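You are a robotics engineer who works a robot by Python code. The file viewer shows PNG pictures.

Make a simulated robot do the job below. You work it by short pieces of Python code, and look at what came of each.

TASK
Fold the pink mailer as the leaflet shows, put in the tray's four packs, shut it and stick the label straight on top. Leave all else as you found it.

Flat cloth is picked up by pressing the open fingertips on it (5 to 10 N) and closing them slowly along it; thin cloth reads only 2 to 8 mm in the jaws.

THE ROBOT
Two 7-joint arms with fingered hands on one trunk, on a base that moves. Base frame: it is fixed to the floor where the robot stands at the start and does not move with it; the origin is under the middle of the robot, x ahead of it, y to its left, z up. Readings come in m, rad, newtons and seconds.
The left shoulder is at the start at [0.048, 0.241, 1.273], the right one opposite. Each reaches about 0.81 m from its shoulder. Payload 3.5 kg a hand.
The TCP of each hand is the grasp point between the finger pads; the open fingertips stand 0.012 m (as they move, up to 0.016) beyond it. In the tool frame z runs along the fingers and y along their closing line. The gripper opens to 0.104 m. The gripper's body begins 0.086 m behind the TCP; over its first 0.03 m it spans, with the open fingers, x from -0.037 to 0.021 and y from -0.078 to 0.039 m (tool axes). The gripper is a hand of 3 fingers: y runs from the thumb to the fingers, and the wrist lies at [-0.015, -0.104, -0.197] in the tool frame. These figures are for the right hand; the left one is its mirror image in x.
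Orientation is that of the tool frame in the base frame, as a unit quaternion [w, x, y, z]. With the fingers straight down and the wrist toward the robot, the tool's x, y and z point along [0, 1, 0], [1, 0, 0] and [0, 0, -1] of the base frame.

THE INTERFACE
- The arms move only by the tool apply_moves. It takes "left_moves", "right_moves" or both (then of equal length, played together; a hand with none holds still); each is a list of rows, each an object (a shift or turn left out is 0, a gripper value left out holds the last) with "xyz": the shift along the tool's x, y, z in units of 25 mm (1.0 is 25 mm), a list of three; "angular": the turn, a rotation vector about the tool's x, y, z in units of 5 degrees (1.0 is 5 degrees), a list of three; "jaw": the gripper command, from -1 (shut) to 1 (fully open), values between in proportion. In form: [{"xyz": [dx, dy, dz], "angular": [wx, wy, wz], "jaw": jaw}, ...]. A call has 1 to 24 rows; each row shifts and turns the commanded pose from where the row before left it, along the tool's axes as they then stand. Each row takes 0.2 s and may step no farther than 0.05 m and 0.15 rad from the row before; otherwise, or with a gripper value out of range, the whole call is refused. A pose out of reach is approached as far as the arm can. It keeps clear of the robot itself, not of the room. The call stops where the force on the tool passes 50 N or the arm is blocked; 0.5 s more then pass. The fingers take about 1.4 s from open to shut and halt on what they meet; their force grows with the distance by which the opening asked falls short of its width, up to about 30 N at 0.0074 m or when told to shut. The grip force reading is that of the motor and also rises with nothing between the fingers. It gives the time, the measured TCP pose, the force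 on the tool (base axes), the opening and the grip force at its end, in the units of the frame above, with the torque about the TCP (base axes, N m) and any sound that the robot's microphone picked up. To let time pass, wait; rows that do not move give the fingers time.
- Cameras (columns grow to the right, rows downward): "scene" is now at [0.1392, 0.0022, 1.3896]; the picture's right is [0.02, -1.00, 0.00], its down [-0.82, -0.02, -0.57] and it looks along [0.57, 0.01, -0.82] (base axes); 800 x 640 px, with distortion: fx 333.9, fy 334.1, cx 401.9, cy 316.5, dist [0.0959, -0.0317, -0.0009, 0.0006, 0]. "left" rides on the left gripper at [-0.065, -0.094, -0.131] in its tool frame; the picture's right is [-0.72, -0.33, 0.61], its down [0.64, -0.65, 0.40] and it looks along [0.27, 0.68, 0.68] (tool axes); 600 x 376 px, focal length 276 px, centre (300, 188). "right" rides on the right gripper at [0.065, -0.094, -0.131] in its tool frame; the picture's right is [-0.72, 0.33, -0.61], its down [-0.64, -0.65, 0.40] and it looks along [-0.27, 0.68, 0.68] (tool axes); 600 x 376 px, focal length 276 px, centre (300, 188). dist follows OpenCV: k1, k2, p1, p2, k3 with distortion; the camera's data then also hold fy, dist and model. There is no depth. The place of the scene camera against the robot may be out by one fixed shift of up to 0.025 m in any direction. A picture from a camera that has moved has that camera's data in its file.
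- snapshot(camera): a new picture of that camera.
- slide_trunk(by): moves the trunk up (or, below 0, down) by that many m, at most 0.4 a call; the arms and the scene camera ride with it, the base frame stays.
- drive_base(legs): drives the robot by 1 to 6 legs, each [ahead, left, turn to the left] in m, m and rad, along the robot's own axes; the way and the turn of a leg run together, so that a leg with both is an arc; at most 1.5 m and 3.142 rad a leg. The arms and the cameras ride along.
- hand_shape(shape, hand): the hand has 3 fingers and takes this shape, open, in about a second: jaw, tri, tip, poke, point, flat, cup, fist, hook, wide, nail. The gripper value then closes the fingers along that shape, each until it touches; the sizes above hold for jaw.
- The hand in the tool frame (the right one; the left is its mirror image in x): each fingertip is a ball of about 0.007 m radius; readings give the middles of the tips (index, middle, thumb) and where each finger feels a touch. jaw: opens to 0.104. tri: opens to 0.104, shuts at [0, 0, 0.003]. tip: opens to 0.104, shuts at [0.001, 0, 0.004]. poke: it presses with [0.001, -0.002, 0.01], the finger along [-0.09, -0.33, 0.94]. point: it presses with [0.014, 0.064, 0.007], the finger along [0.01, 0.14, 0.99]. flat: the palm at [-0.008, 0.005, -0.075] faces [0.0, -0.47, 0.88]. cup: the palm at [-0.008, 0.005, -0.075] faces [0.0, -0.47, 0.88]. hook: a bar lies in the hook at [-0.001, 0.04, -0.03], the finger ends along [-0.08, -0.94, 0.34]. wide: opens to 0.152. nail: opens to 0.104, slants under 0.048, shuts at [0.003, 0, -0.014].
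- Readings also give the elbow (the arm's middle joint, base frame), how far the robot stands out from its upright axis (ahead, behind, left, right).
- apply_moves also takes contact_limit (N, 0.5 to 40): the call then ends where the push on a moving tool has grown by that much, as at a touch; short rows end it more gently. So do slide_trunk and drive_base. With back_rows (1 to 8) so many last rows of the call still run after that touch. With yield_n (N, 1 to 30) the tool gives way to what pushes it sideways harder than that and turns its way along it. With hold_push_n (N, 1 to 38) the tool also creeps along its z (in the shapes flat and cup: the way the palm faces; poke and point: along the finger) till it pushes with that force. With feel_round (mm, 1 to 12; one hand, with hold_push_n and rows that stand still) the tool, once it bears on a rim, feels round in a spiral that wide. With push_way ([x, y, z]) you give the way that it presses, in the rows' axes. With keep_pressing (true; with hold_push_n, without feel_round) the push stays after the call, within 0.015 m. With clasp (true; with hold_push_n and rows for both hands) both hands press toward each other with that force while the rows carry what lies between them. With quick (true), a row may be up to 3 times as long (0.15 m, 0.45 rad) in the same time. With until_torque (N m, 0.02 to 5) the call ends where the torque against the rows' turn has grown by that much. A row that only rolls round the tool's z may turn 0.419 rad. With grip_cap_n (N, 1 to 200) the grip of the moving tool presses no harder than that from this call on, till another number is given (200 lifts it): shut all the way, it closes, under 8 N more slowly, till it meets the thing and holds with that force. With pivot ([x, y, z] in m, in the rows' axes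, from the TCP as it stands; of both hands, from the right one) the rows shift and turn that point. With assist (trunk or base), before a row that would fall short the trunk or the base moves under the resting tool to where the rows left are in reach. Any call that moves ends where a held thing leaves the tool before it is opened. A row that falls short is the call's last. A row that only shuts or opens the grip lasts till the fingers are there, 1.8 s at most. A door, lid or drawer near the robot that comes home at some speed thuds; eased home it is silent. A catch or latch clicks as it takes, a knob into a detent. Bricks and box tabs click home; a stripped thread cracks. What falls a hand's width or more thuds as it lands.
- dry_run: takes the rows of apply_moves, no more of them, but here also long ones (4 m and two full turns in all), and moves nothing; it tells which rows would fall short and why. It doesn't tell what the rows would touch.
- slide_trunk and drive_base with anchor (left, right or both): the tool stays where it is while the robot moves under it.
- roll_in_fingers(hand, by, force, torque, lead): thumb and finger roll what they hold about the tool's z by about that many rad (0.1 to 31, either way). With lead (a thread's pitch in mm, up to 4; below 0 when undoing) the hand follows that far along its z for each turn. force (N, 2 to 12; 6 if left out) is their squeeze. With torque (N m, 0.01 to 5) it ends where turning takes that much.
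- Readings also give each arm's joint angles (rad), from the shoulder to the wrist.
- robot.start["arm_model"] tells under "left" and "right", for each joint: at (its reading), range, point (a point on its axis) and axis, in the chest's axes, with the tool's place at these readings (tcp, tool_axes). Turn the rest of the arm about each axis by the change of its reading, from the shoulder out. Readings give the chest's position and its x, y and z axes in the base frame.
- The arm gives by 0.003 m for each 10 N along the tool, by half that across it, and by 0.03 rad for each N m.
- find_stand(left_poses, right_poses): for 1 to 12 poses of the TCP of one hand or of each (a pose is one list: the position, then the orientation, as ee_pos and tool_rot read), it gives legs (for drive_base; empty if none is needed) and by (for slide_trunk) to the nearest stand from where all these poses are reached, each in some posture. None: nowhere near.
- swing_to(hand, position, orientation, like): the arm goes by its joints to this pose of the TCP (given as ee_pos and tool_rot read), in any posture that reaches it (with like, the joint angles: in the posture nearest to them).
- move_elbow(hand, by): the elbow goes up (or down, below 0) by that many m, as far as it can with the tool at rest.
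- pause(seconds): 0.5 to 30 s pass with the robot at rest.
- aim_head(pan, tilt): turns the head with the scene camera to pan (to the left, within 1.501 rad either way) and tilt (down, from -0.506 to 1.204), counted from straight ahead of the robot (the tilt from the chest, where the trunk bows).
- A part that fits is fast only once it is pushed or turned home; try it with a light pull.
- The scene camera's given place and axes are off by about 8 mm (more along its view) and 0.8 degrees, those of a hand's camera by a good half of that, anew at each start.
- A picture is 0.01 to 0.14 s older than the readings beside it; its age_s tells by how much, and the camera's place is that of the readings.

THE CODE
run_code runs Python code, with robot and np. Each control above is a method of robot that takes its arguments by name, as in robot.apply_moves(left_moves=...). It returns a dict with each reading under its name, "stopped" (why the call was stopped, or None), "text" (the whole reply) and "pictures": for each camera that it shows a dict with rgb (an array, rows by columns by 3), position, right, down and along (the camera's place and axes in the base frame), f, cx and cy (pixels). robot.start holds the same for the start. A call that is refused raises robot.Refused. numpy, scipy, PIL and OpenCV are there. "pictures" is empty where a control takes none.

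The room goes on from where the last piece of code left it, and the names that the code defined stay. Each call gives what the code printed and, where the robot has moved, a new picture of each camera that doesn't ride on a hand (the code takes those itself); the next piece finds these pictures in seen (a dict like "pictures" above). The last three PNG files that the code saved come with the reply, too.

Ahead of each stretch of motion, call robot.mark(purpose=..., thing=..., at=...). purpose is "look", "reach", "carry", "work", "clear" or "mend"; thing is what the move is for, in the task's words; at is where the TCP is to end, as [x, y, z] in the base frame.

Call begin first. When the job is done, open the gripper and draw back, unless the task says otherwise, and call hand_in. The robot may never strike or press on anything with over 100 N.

Request:
begin()

```text
The code runs in /workdir/runs/start0.
time: 0.0
left_ee_pos: [0.4167, 0.1216, 0.9424]
left_tool_rot: [-0.001, 0.707, 0.707, 0.0]
left_ft_force: [0.5, 0.2, 0.1]
left_moment: [0.02, 0.0, -0.04]
left_gripper_width: 0.1036
left_finger_force: 0.1
left_shape: jaw
left_fingertips: [[-0.0055, 0.0587, 0.0029], [0.0115, 0.0591, 0.0038], [0.0008, -0.0579, 0.0015]]
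left_joint angles: [0.267, 0.173, -0.52, 2.204, -0.087, -1.723, 0.525]
left_elbow: [0.1285, 0.2782, 0.9811]
right_ee_pos: [0.3185, -0.1371, 0.928]
right_tool_rot: [0.0, 0.707, 0.707, 0.0]
right_ft_force: [0.9, 0.1, -0.2]
right_moment: [0.02, 0.02, -0.04]
right_gripper_width: 0.1035
right_finger_force: 0.0
right_shape: jaw
right_fingertips: [[0.0056, 0.0589, 0.0023], [-0.0109, 0.0589, 0.0043], [0.0001, -0.0595, 0.0027]]
right_joint angles: [-0.11, 0.182, -0.515, 2.499, -0.264, -1.677, 0.452]
right_elbow: [0.0197, -0.2828, 0.9734]
trunk travel left (down, up): [-0.368, 0.386]
robot x, y, heading: [0.0005, 0.0013, 0.002]
stands out: [0.493, 0.24, 0.345, 0.351]
chest position: [0.0282, 0.0, 1.2751]
chest axes: [[0.9969, 0.0, -0.0793], [0.0, 1.0, 0.0], [0.0793, 0.0, 0.9969]]
head pan, tilt: [0.024, 0.962]
at 0 s; pictures: scene
```

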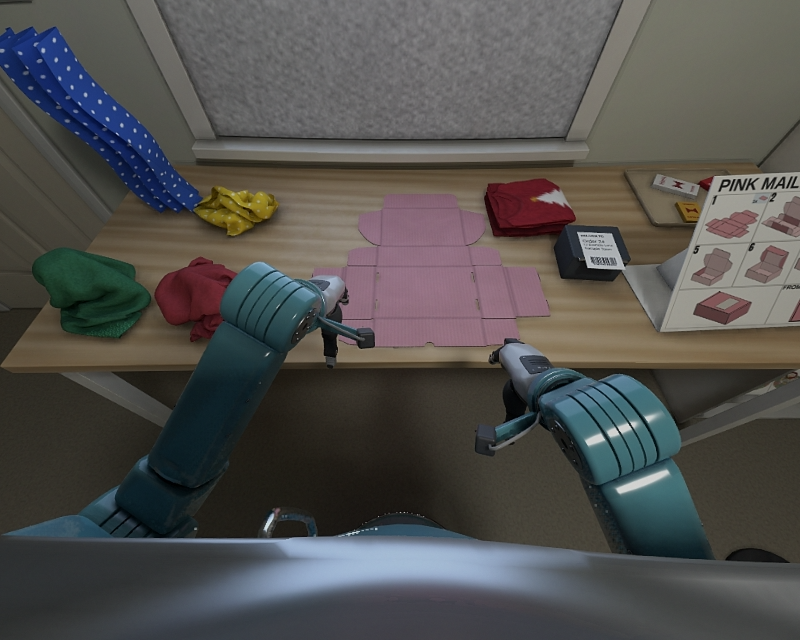

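```python
import numpy as np, cv2, json
from PIL import Image
print(robot.start.keys())
for k,v in robot.start.items():
    if k not in('pictures','text'): print(k, v)
p=robot.start['pictures']['scene']
print({k:v for k,v in p.items() if k!='rgb'})
im=Image.fromarray(p['rgb']); im.crop((280,140,800,400)).resize((1560,780),Image.LANCZOS).save('a.png')
r=robot.snapshot(camera='left'); print(r.keys()); Image.fromarray(r['pictures']['left']['rgb']).resize((1200,752)).save('l.png')
r=robot.snapshot(camera='right'); Image.fromarray(r['pictures']['right']['rgb']).resize((1200,752)).save('r.png')
```

```text
dict_keys(['stopped', 'text', 'time', 'left_ee_pos', 'left_tool_rot', 'left_ft_force', 'left_moment', 'left_gripper_width', 'left_finger_force', 'left_shape', 'left_fingertips', 'left_joint angles', 'left_elbow', 'right_ee_pos', 'right_tool_rot', 'right_ft_force', 'right_moment', 'right_gripper_width', 'right_finger_force', 'right_shape', 'right_fingertips', 'right_joint angles', 'right_elbow', 'trunk travel left (down, up)', 'robot x, y, heading', 'stands out', 'chest position', 'chest axes', 'head pan, tilt', 'pictures', 'arm_model'])
stopped None
time 0.0
left_ee_pos [0.4167, 0.1216, 0.9424]
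left_tool_rot [-0.001, 0.707, 0.707, 0.0]
left_ft_force [0.5, 0.2, 0.1]
left_moment [0.02, 0.0, -0.04]
left_gripper_width 0.1036
left_finger_force 0.1
left_shape jaw
left_fingertips [[-0.0055, 0.0587, 0.0029], [0.0115, 0.0591, 0.0038], [0.0008, -0.0579, 0.0015]]
left_joint angles [0.267, 0.173, -0.52, 2.204, -0.087, -1.723, 0.525]
left_elbow [0.1285, 0.2782, 0.9811]
right_ee_pos [0.3185, -0.1371, 0.928]
right_tool_rot [0.0, 0.707, 0.707, 0.0]
right_ft_force [0.9, 0.1, -0.2]
right_moment [0.02, 0.02, -0.04]
right_gripper_width 0.1035
right_finger_force 0.0
right_shape jaw
right_fingertips [[0.0056, 0.0589, 0.0023], [-0.0109, 0.0589, 0.0043], [0.0001, -0.0595, 0.0027]]
right_joint angles [-0.11, 0.182, -0.515, 2.499, -0.264, -1.677, 0.452]
right_elbow [0.0197, -0.2828, 0.9734]
trunk travel left (down, up) [-0.368, 0.386]
robot x, y, heading [0.0005, 0.0013, 0.002]
stands out [0.493, 0.24, 0.345, 0.351]
chest position [0.0282, 0.0, 1.2751]
chest axes [[0.9969, 0.0, -0.0793], [0.0, 1.0, 0.0], [0.0793, 0.0, 0.9969]]
head pan, tilt [0.024, 0.962]
arm_model {'left': {'at': [0.26651, 0.17314, -0.51941, 2.20435, -0.08692, -1.72316, 0.52569], 'range': [[-1.15192, 2.96706], [-0.40143, 2.56563], [-2.56563, 2.56563], [0.03491, 2.51327], [-2.86234, 2.86234], [-2.00713, 2.00713], [-3.00197, 3.00197]], 'point': [[0.02, 0.1735, 0.0], [0.02, 0.2405, 0.0], [0.0435, 0.2561, -0.086], [0.123, 0.2785, -0.2824], [0.1917, 0.2299, -0.2413], [0.2938, 0.136, -0.1125], [0.3303, 0.1361, -0.1537]], 'axis': [[0.0, -1.0, 0.0], [0.9647, 0.0, 0.2634], [-0.2595, -0.1724, 0.9502], [-0.4394, -0.8552, -0.2751], [-0.5395, 0.496, -0.6803], [-0.3754, -0.865, -0.333], [-0.6631, -0.0004, 0.7486]], 'slides': [False, False, False, False, False, False, False], 'tcp': [0.4135, 0.121, -0.3009], 'tool_axes': [[-0.0003,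 1.0, 0.0004], [0.9969, 0.0002, 0.079], [0.079, 0.0004, -0.9969]]}, 'right': {'at': [-0.10996, 0.18186, -0.51435, 2.50001, -0.26267, -1.67796, 0.45169], 'range': [[-1.15192, 2.96706], [-0.40143, 2.56563], [-2.56563, 2.56563], [0.03491, 2.51327], [-2.86234, 2.86234], [-2.00713, 2.00713], [-3.00197, 3.00197]], 'point': [[0.02, -0.1735, 0.0], [0.02, -0.2405, 0.0], [0.0102, -0.2569, -0.0885], [0.012, -0.2812, -0.3001], [0.0832, -0.2344, -0.2612], [0.1965, -0.1522, -0.1338], [0.233, -0.1521, -0.175]], 'axis': [[0.0, -1.0, 0.0], [-0.994, 0.0, 0.1098], [-0.108, -0.1808, -0.9776], [0.5063, -0.8563, 0.1025], [0.5986, 0.4345, 0.673], [0.3277, -0.8994, 0.2892], [0.6628, 0.0007, -0.7488]], 'slides': [False, False, False, False, False, False, False], 'tcp': [0.3161, -0.1369, -0.3222], 'tool_axes': [[-0.0009, 1.0, 0.0002], [0.9969, 0.0009, 0.0787], [0.0787, 0.0002, -0.9969]]}}
{'position': array([0.1392, 0.0022, 1.3896]), 'right': array([ 0.0244, -0.9997,  0.    ]), 'down': array([-0.8195, -0.02  , -0.5727]), 'along': array([ 0.5726,  0.0139, -0.8197]), 'f': 333.9, 'cx': 401.9, 'cy': 316.5, 'fy': 334.1, 'dist': array([ 0.0959, -0.0317, -0.0009,  0.0006,  0.    ]), 'model': 'radial', 'age_s': 0.046}
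dict_keys(['stopped', 'text', 'taken', 'pictures'])
at 0 s; pictures: a.png, l.png, r.png
```

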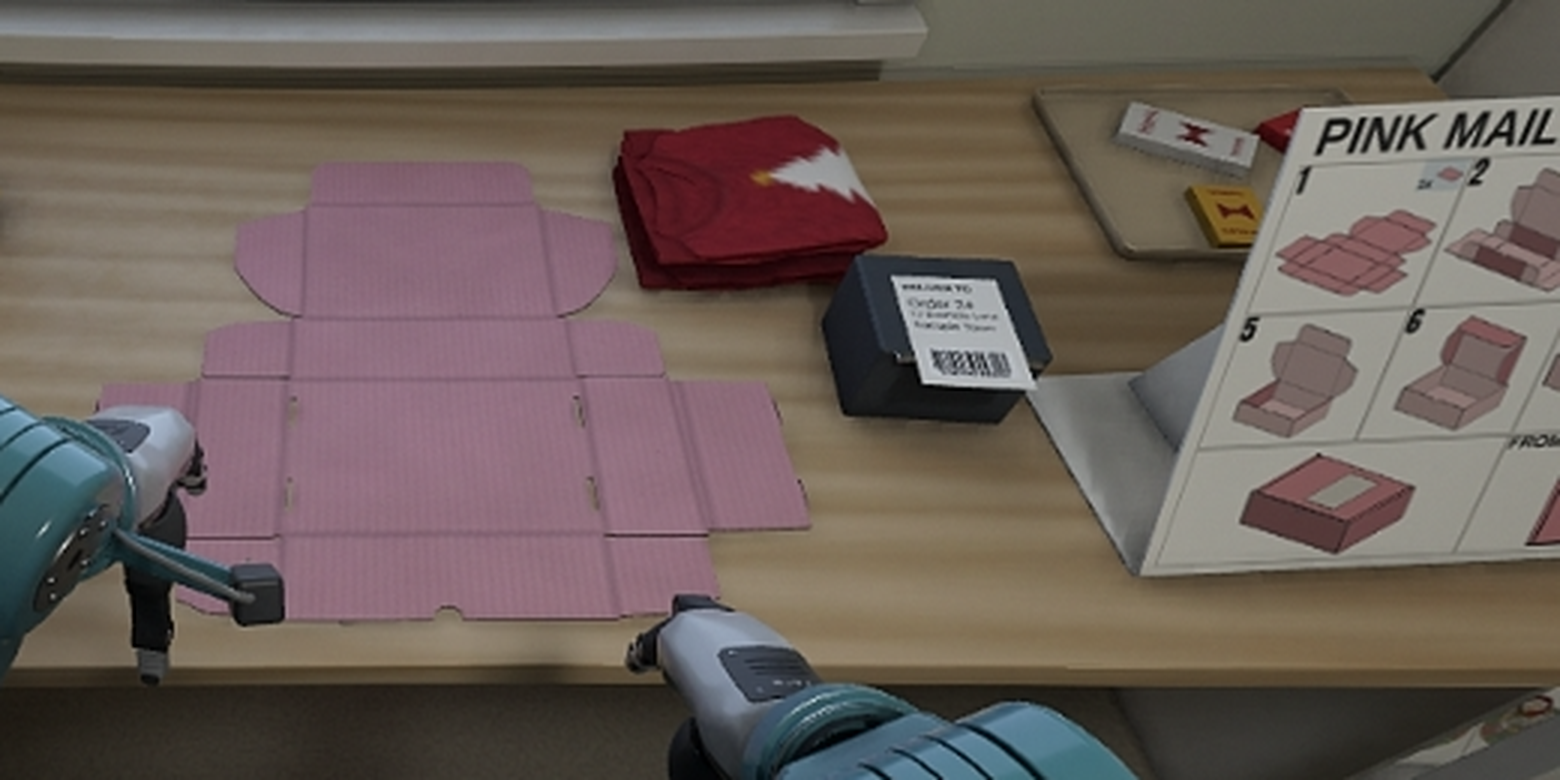

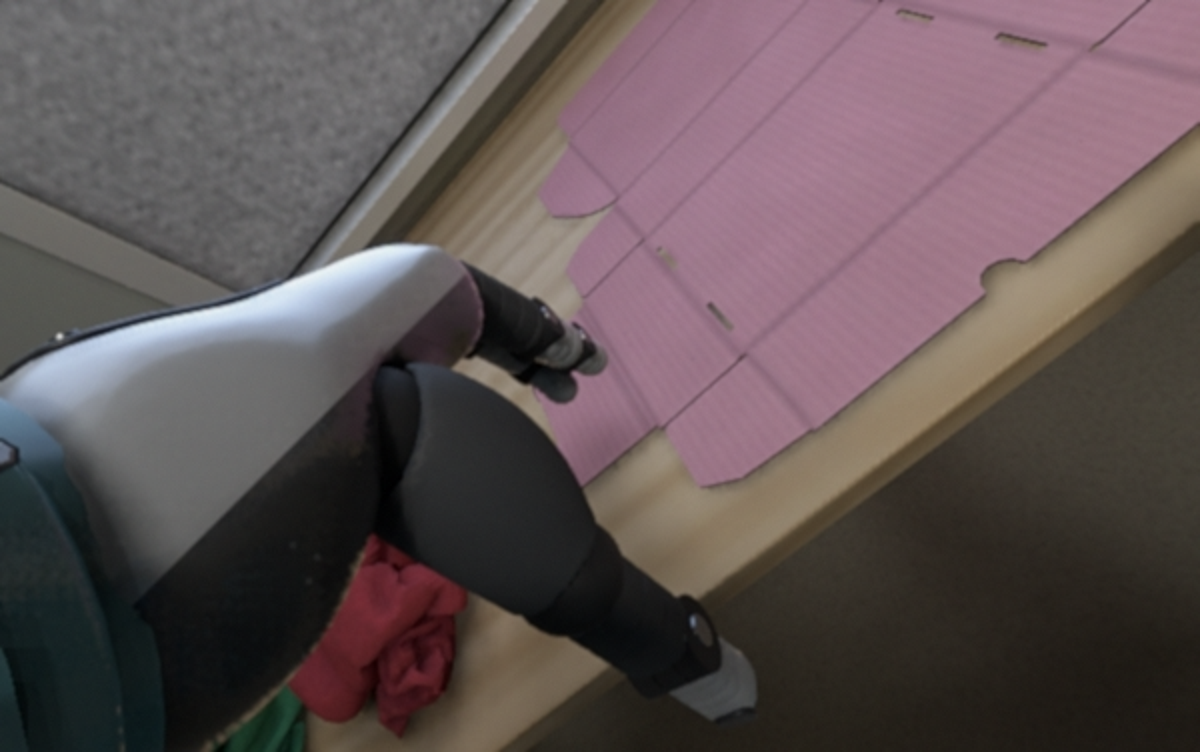

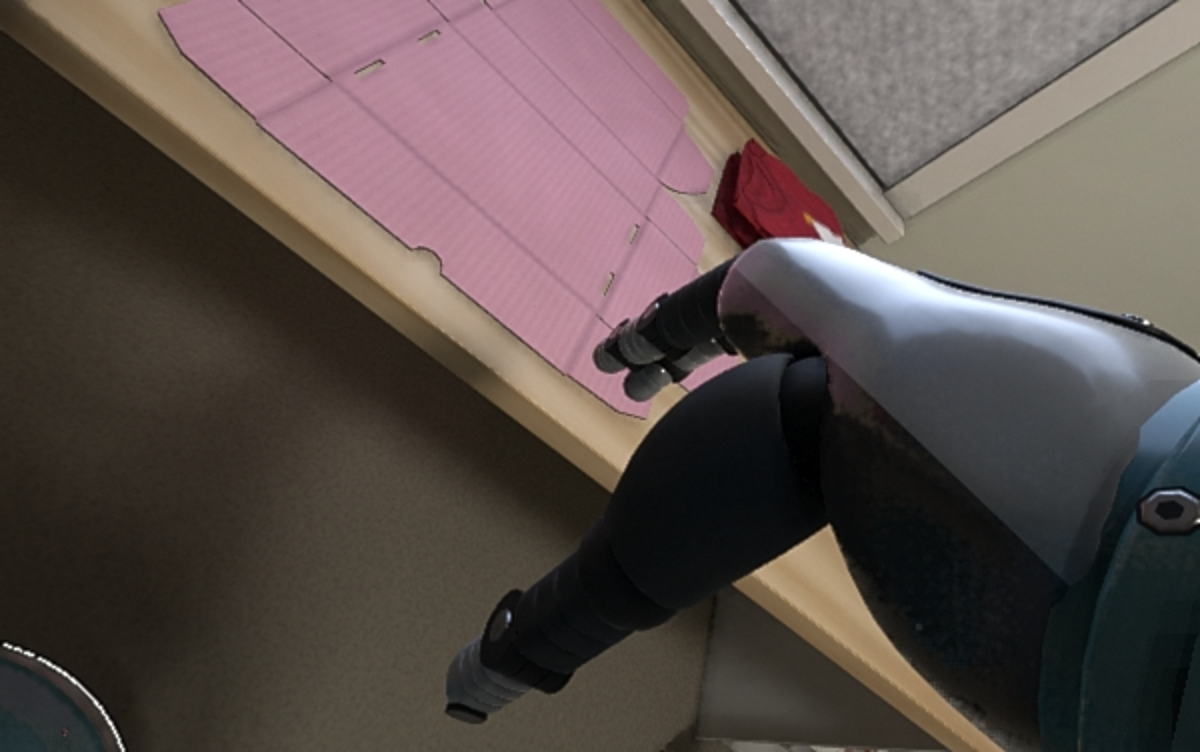

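```python
S0=robot.start['pictures']['scene']
L0=robot.snapshot(camera='left')['pictures']['left']
R0=robot.snapshot(camera='right')['pictures']['right']
robot.mark(purpose='look',thing='leaflet',at=[0.3185,-0.1371,0.928])
r=robot.aim_head(pan=-0.85,tilt=0.70)
print(r['text'])
S1=robot.snapshot(camera='scene')['pictures']['scene']
print({k:v for k,v in S1.items() if k!='rgb'})
```

```text
time: 1.6
left_ee_pos: [0.4167, 0.1216, 0.9424]
left_tool_rot: [-0.001, 0.707, 0.707, 0.0]
left_ft_force: [0.0, -1.0, -0.5]
left_moment: [-0.01, -0.01, -0.02]
left_gripper_width: 0.1036
left_finger_force: 0.1
left_shape: jaw
left_fingertips: [[-0.0055, 0.0587, 0.0029], [0.0115, 0.0591, 0.0038], [0.0008, -0.0579, 0.0015]]
left_joint angles: [0.267, 0.173, -0.52, 2.204, -0.087, -1.723, 0.525]
left_elbow: [0.1285, 0.2782, 0.9811]
right_ee_pos: [0.3185, -0.1371, 0.928]
right_tool_rot: [0.0, 0.707, 0.708, 0.0]
right_ft_force: [0.0, -0.6, -0.8]
right_moment: [0.01, 0.0, 0.02]
right_gripper_width: 0.1035
right_finger_force: 0.0
right_shape: jaw
right_fingertips: [[0.0056, 0.0589, 0.0023], [-0.0109, 0.0589, 0.0043], [0.0001, -0.0595, 0.0027]]
right_joint angles: [-0.11, 0.182, -0.515, 2.499, -0.262, -1.677, 0.452]
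right_elbow: [0.0197, -0.2828, 0.9734]
trunk travel left (down, up): [-0.368, 0.386]
robot x, y, heading: [0.0005, 0.0013, 0.002]
stands out: [0.493, 0.24, 0.345, 0.351]
chest position: [0.0282, 0.0, 1.2751]
chest axes: [[0.9969, 0.0, -0.0793], [0.0, 1.0, 0.0], [0.0793, 0.0, 0.9969]]
head pan, tilt: [-0.85, 0.698]
{'position': array([ 0.1209, -0.0843,  1.4166]), 'right': array([-0.7509, -0.6604,  0.    ]), 'down': array([-0.4247,  0.4829, -0.7658]), 'along': array([ 0.5058, -0.5751, -0.643 ]), 'f': 333.9, 'cx': 401.9, 'cy': 316.5, 'fy': 334.1, 'dist': array([ 0.0959, -0.0317, -0.0009,  0.0006,  0.    ]), 'model': 'radial', 'age_s': 0.03}
at 2 s; pictures: scene
```

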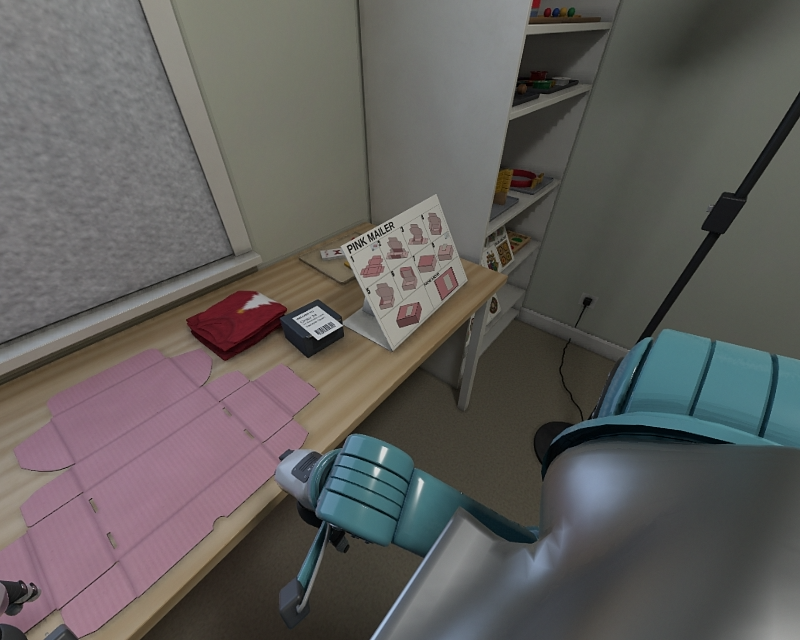

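```python
ims=[robot.snapshot(camera='scene')['pictures']['scene']['rgb'].astype(np.float32) for i in range(8)]
avg=np.mean(ims,0)
S1avg=avg
Image.fromarray(avg.astype(np.uint8)).crop((290,180,490,360)).resize((1400,1260),Image.BICUBIC).save('a.png')
src=np.float32([[340,245],[438,194],[468,282],[393,352]])
H=cv2.getPerspectiveTransform(src,np.float32([[50,50],[1450,50],[1450,1050],[50,1050]]))
w=cv2.warpPerspective(avg,H,(1500,1100),flags=cv2.INTER_CUBIC)
Image.fromarray(np.clip(w*1.3,0,255).astype(np.uint8)).save('b.png')
```

```text
at 2 s; pictures: a.png, b.png
```

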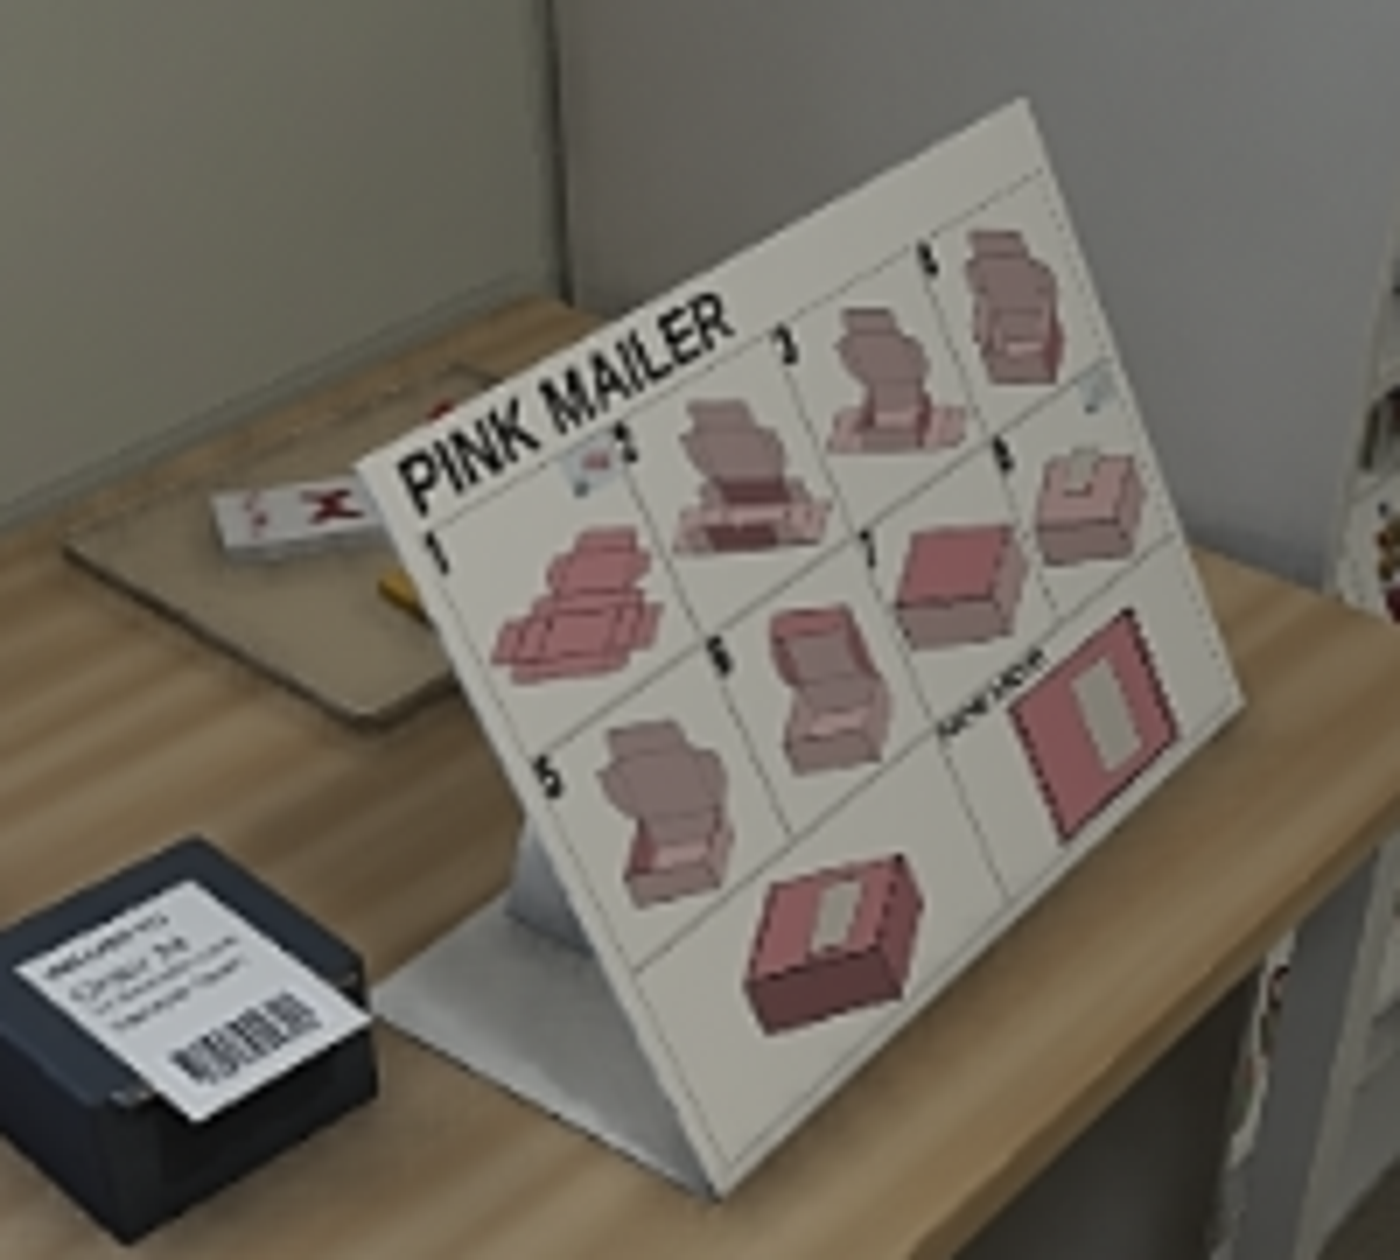

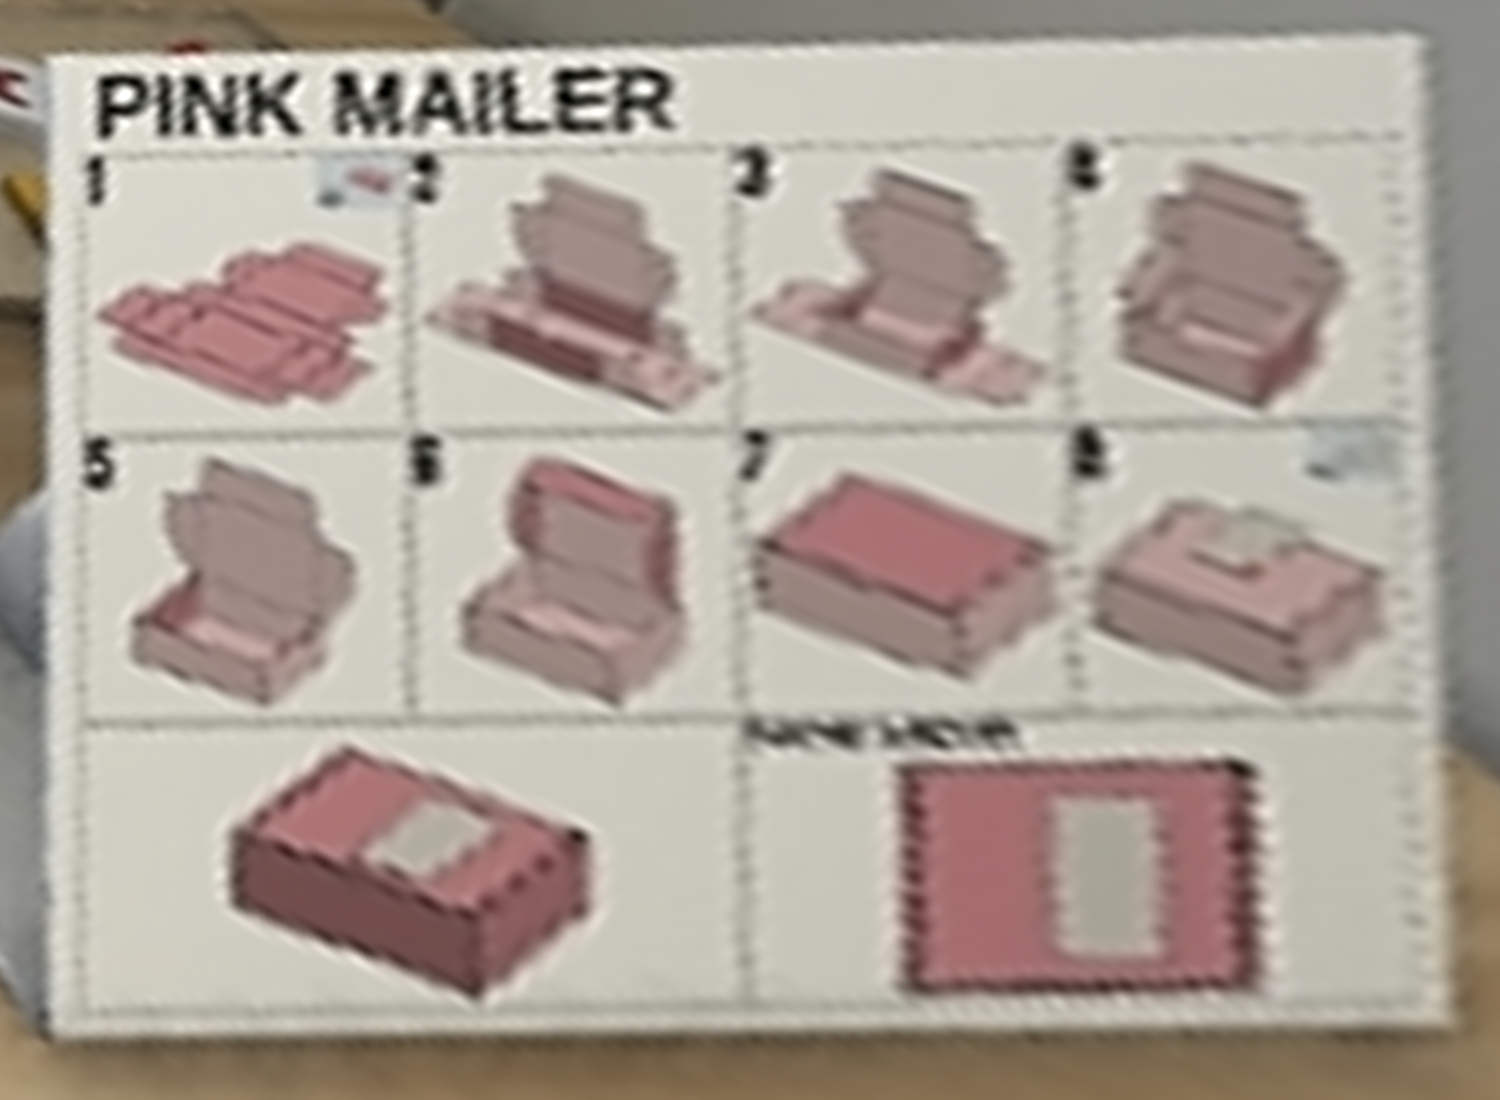

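```python
from scipy.spatial.transform import Rotation as Rot
from scipy.optimize import least_squares
np.set_printoptions(precision=4,suppress=True,linewidth=150)
def ray(p,u,v):
    fx=p['f']; fy=p.get('fy',fx)
    if 'dist' in p and p['dist'] is not None:
        K=np.array([[fx,0,p['cx']],[0,fy,p['cy']],[0,0,1.]])
        x,y=cv2.undistortPointsIter(np.array([[[u,v]]],float),K,np.array(p['dist'],float),None,None,(3,100,1e-9))[0,0]
    else: x,y=(u-p['cx'])/fx,(v-p['cy'])/fy
    d=x*np.array(p['right'])+y*np.array(p['down'])+np.array(p['along'])
    return np.array(p['position']),d/np.linalg.norm(d)
def onz(p,u,v,z):
    o,d=ray(p,u,v); return o+d*(z-o[2])/d[2]
def proj(p,X):
    X=np.atleast_2d(X)-np.array(p['position'])
    c=np.stack([X@p['right'],X@p['down'],X@p['along']],1)
    x,y=c[:,0]/c[:,2],c[:,1]/c[:,2]
    if 'dist' in p and p['dist'] is not None:
        k1,k2,p1,p2,k3=p['dist']; r2=x*x+y*y; s=1+k1*r2+k2*r2*r2+k3*r2**3
        x,y=x*s+2*p1*x*y+p2*(r2+2*x*x),y*s+p1*(r2+2*y*y)+2*p2*x*y
    return np.stack([p['f']*x+p['cx'],p.get('fy',p['f'])*y+p['cy']],1)
def tri(obs):
    A=np.zeros((3,3));b=np.zeros(3);rs=[]
    for p,u,v in obs:
        o,d=ray(p,u,v);M=np.eye(3)-np.outer(d,d);A+=M;b+=M@o;rs.append((o,M))
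    X=np.linalg.solve(A,b); return X,[round(float(np.linalg.norm(M@(X-o))),4) for o,M in rs]
def snap(cam,n=1):
    ps=[robot.snapshot(camera=cam)['pictures'][cam] for i in range(n)]
    p=dict(ps[-1]); p['rgb']=np.mean([q['rgb'].astype(np.float32) for q in ps],0).round().astype(np.uint8); return p
from PIL import ImageDraw
def zoom(p,box,s,name,grid=20,pts=None,gain=1.0,lines=None):
    a=np.clip(p['rgb'].astype(np.float32)*gain,0,255).astype(np.uint8)
    im=Image.fromarray(a).crop(box); im=im.resize((int(im.width*s),int(im.height*s)),Image.BICUBIC)
    d=ImageDraw.Draw(im)
    if grid:
        for x in range(-(-box[0]//grid)*grid,box[2],grid):
            X=(x-box[0]+.5)*s; d.line([X,0,X,8],fill='yellow'); d.text((X+2,8),str(x),fill='yellow')
            for y in range(-(-box[1]//grid)*grid,box[3],grid):
                Y=(y-box[1]+.5)*s; d.line([X-2,Y,X+2,Y],fill='cyan'); d.line([X,Y-2,X,Y+2],fill='cyan')
        for y in range(-(-box[1]//grid)*grid,box[3],grid):
            Y=(y-box[1]+.5)*s; d.line([0,Y,8,Y],fill='yellow'); d.text((10,Y-5),str(y),fill='yellow')
    if pts is not None:
        for u,v in proj(p,np.array(pts)):
            X,Y=(u-box[0]+.5)*s,(v-box[1]+.5)*s; d.ellipse([X-3,Y-3,X+3,Y+3],outline='lime')
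    if lines is not None:
        for ln in lines:
            uv=proj(p,np.array(ln)); d.line([((u-box[0]+.5)*s,(v-box[1]+.5)*s) for u,v in uv],fill='lime')
    im.save(name)
L0=snap('left',6);R0=snap('right',6)
for p in (L0,R0): print({k:v for k,v in p.items() if k!='rgb'})
zoom(L0,(250,0,600,260),4.5,'a.png')
zoom(R0,(60,0,400,230),4.5,'b.png')
zoom(S0,(300,185,560,360),6,'c.png')
```

```text
{'position': array([0.3227, 0.0557, 1.0721]), 'right': array([-0.3259, -0.7186, -0.6144]), 'down': array([-0.6527,  0.6412, -0.4036]), 'along': array([ 0.6838,  0.2695, -0.678 ]), 'f': 276.1, 'cx': 300.0, 'cy': 188.0, 'age_s': 0.032}
{'position': array([ 0.2243, -0.0715,  1.0582]), 'right': array([ 0.3266, -0.7191,  0.6133]), 'down': array([-0.6527, -0.6409, -0.404 ]), 'along': array([ 0.6837, -0.2684, -0.6787]), 'f': 276.1, 'cx': 300.0, 'cy': 188.0, 'age_s': 0.04}
at 2 s; pictures: a.png, b.png, c.png
```

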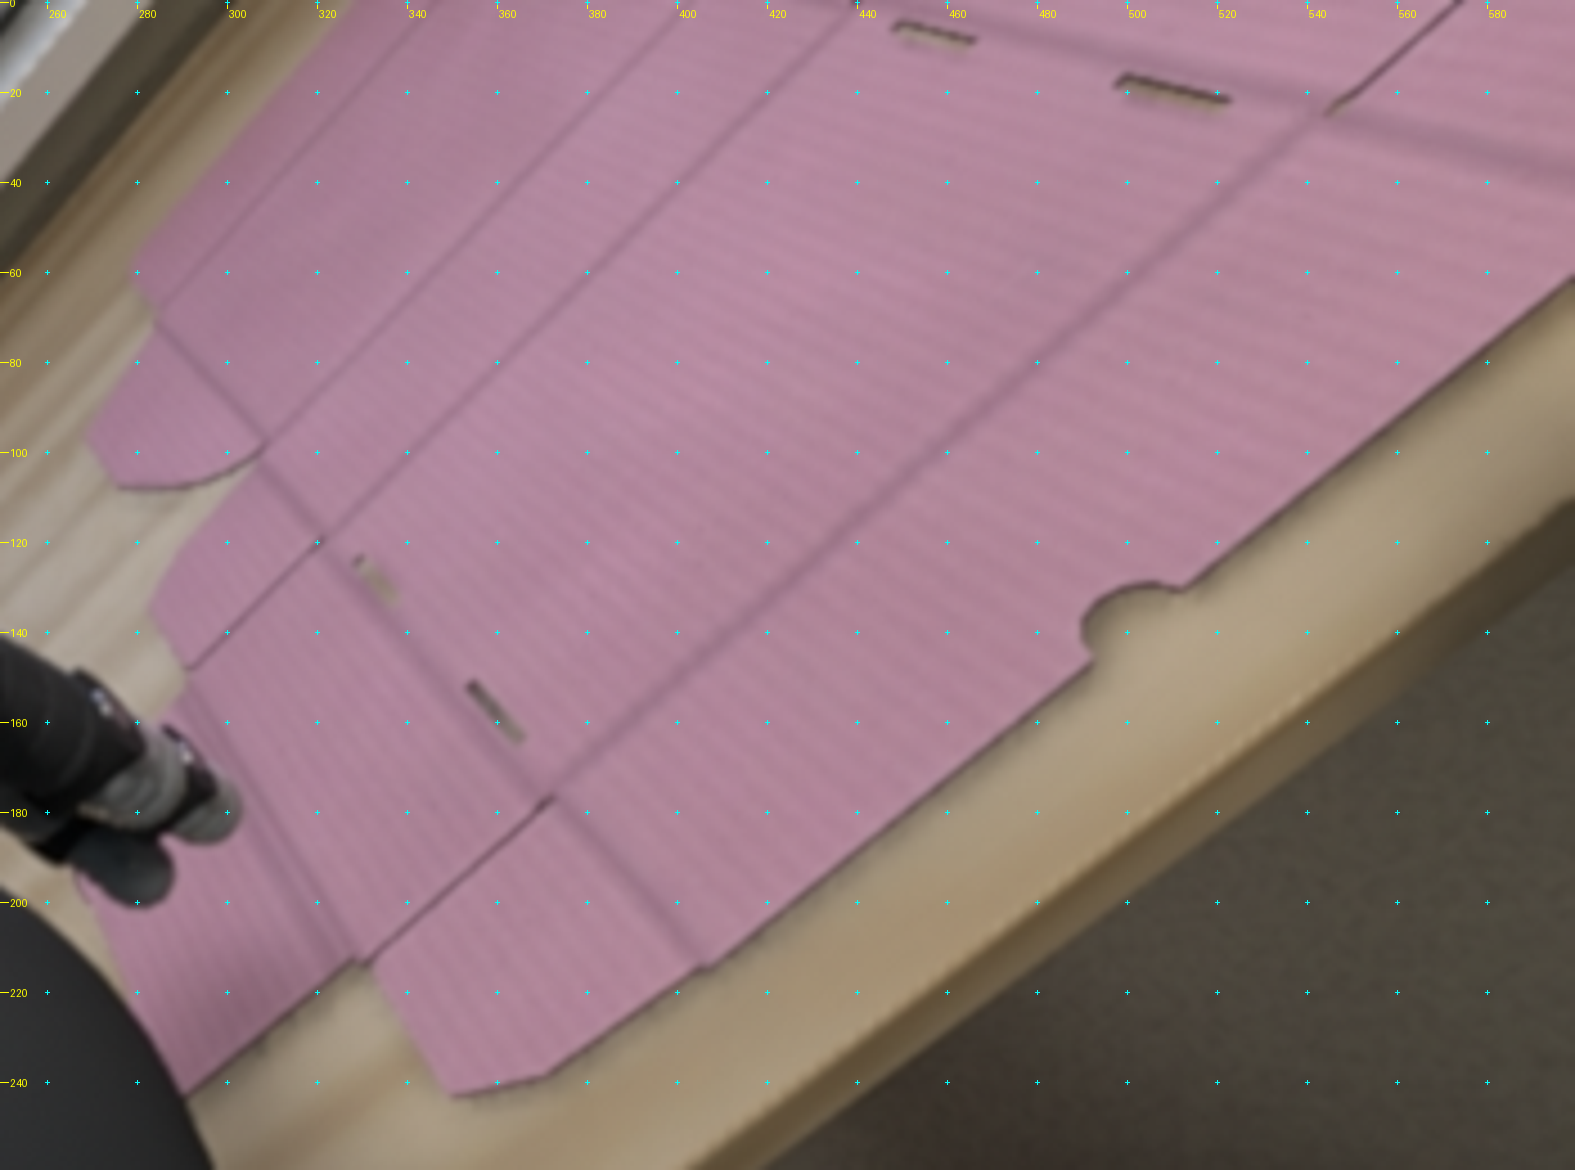

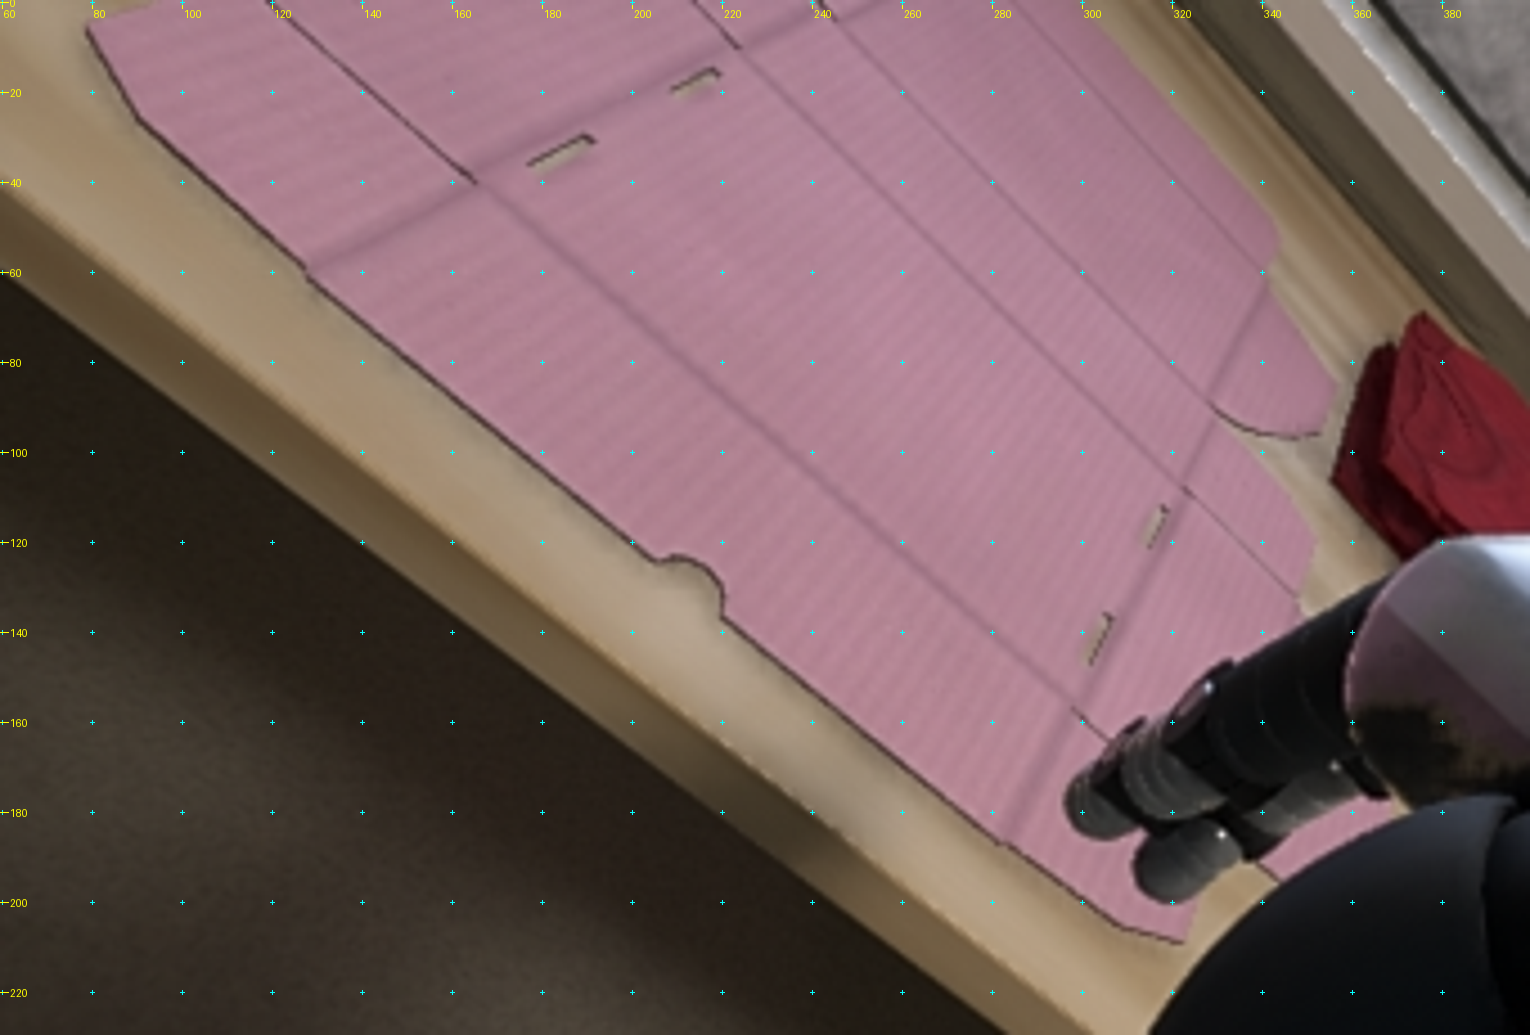

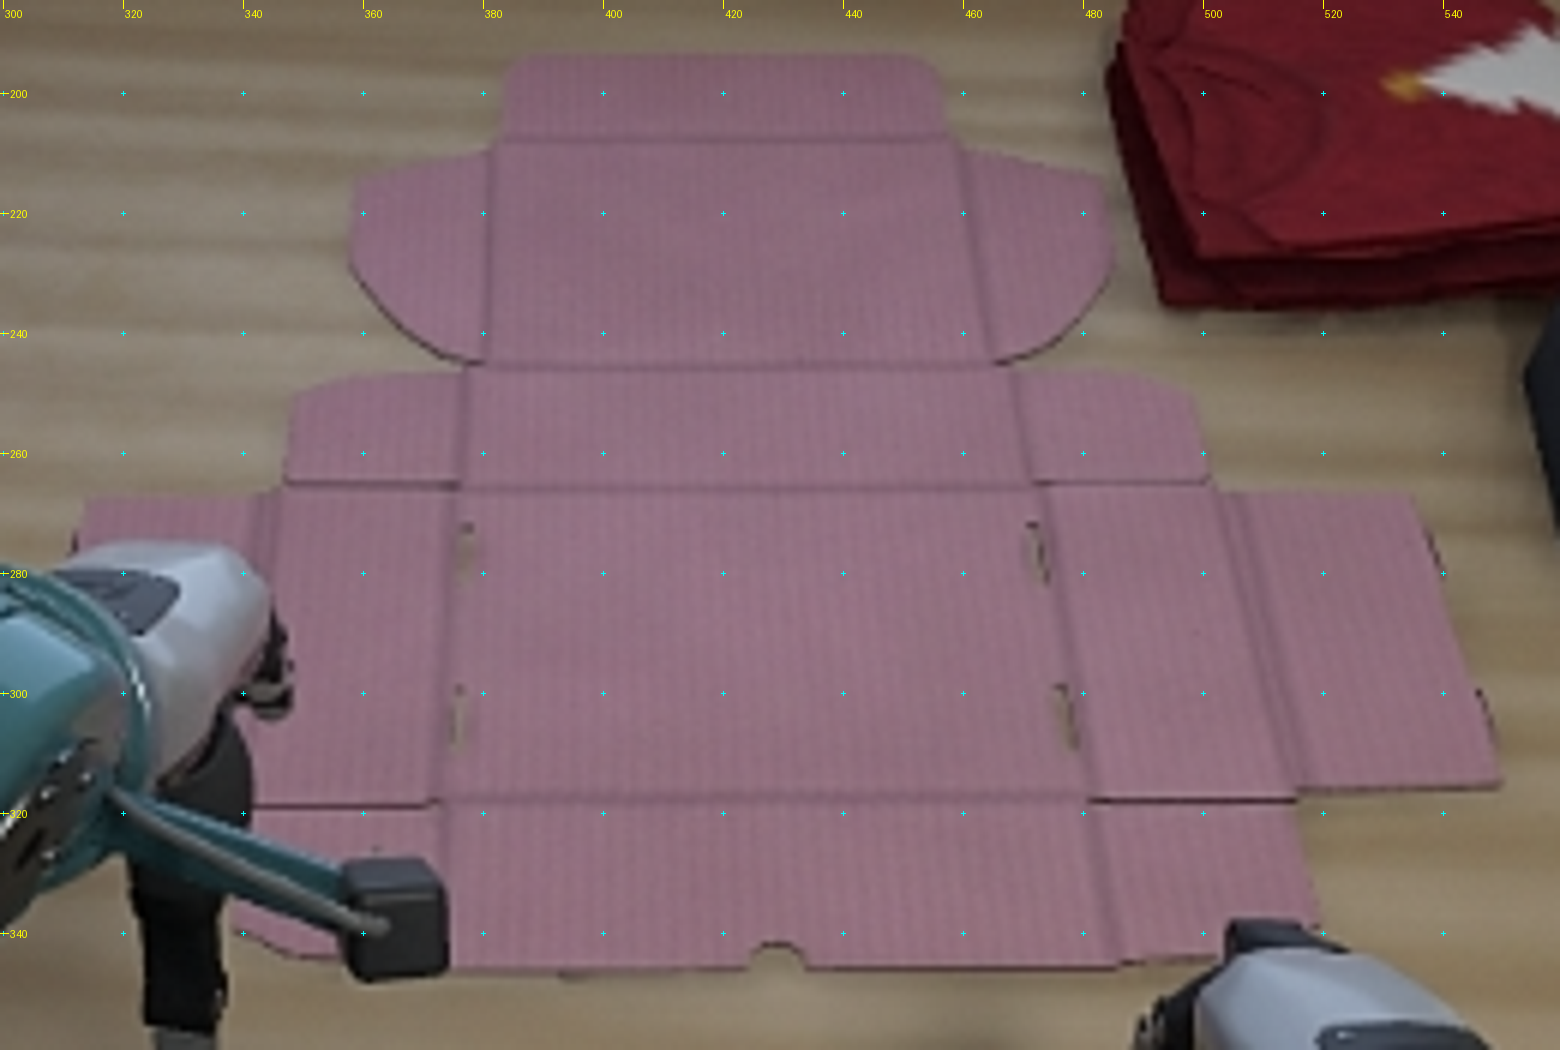

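```python
feat={
'slotFL':[(L0,359.5,157.5),(R0,184.5,34),(S0,376,304.3)],
'slotBL':[(L0,333,128),(R0,214,18.3),(S0,377,277)],
'slotFR':[(L0,510,19.8),(R0,304,141.5),(S0,477.3,304)],
'slotBR':[(L0,457,7.5),(R0,316.7,116.5),(S0,472.3,276.6)],
'notchL':[(L0,492.5,146.5),(R0,205,124),(S0,424.3,345.5)],
'notchR':[(L0,512.5,130.3),(R0,220,136.5),(S0,433.7,345.5)],
'FL':[(L0,372,176.5),(R0,165.5,40),(S0,372.5,318)],
'FR':[(L0,544,24.5),(R0,298,157),(S0,481,317.6)],
'BL':[(L0,321,119.5),(R0,224,10.5),(S0,376,265.5)],
}
for k,o in feat.items():
    print(k,tri(o),tri(o[:2]))
```

```text
slotFL (array([0.5849, 0.0749, 0.7834]), [0.0038, 0.008, 0.0087]) (array([0.5684, 0.0732, 0.7935]), [0.0032, 0.0032])
slotBL (array([0.6693, 0.0784, 0.7822]), [0.0038, 0.0084, 0.0076]) (array([0.6451, 0.0756, 0.796 ]), [0.0036, 0.0036])
slotFR (array([ 0.5918, -0.1542,  0.7857]), [0.0045, 0.0057, 0.0063]) (array([ 0.5767, -0.1476,  0.7952]), [0.0023, 0.0023])
slotBR (array([ 0.675 , -0.1514,  0.7845]), [0.0048, 0.0057, 0.0056]) (array([ 0.6543, -0.1441,  0.7959]), [0.0022, 0.0022])
notchL (array([ 0.4769, -0.0323,  0.7884]), [0.0036, 0.0073, 0.0095]) (array([ 0.4685, -0.0301,  0.7925]), [0.0027, 0.0027])
notchR (array([ 0.4784, -0.0539,  0.7872]), [0.004, 0.0064, 0.0087]) (array([ 0.4702, -0.0524,  0.7912]), [0.0026, 0.0026])
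FL (array([0.5462, 0.0782, 0.7844]), [0.0045, 0.0069, 0.0085]) (array([0.5323, 0.0759, 0.7932]), [0.0028, 0.0028])
FR (array([ 0.5542, -0.1587,  0.7854]), [0.0044, 0.0063, 0.0069]) (array([ 0.5413, -0.1527,  0.7937]), [0.0029, 0.0029])
BL (array([0.7087, 0.0842, 0.7812]), [0.0032, 0.0075, 0.0072]) (array([0.6836, 0.0816, 0.7945]), [0.0027, 0.0027])
at 2 s; pictures: none, as the robot has not moved
```

```python
def corr(p,c):
    q=dict(p); B=np.stack([p['right'],p['down'],p['along']],1)
    B2=B@Rot.from_rotvec(c[3:6]).as_matrix()
    q['position']=np.array(p['position'])+B@c[:3]; q['right'],q['down'],q['along']=B2.T; return q
def toolR(q): return Rot.from_quat([q[1],q[2],q[3],q[0]]).as_matrix()
st=robot.start
def tipsW(r,h): return np.array(r[h+'_ee_pos'])+np.array(r[h+'_fingertips'])@toolR(r[h+'_tool_rot']).T
zoom(L0,(240,130,420,376),4,'a.png',pts=tipsW(st,'left'))
zoom(R0,(190,130,370,376),4,'b.png',pts=tipsW(st,'right'))
S1['rgb']=S1avg.round().astype(np.uint8)
zoom(S1,(0,330,340,640),4.5,'c.png',gain=1.2,pts=np.r_[tipsW(st,'left'),tipsW(st,'right')])
```

```text
at 2 s; pictures: a.png, b.png, c.png
```

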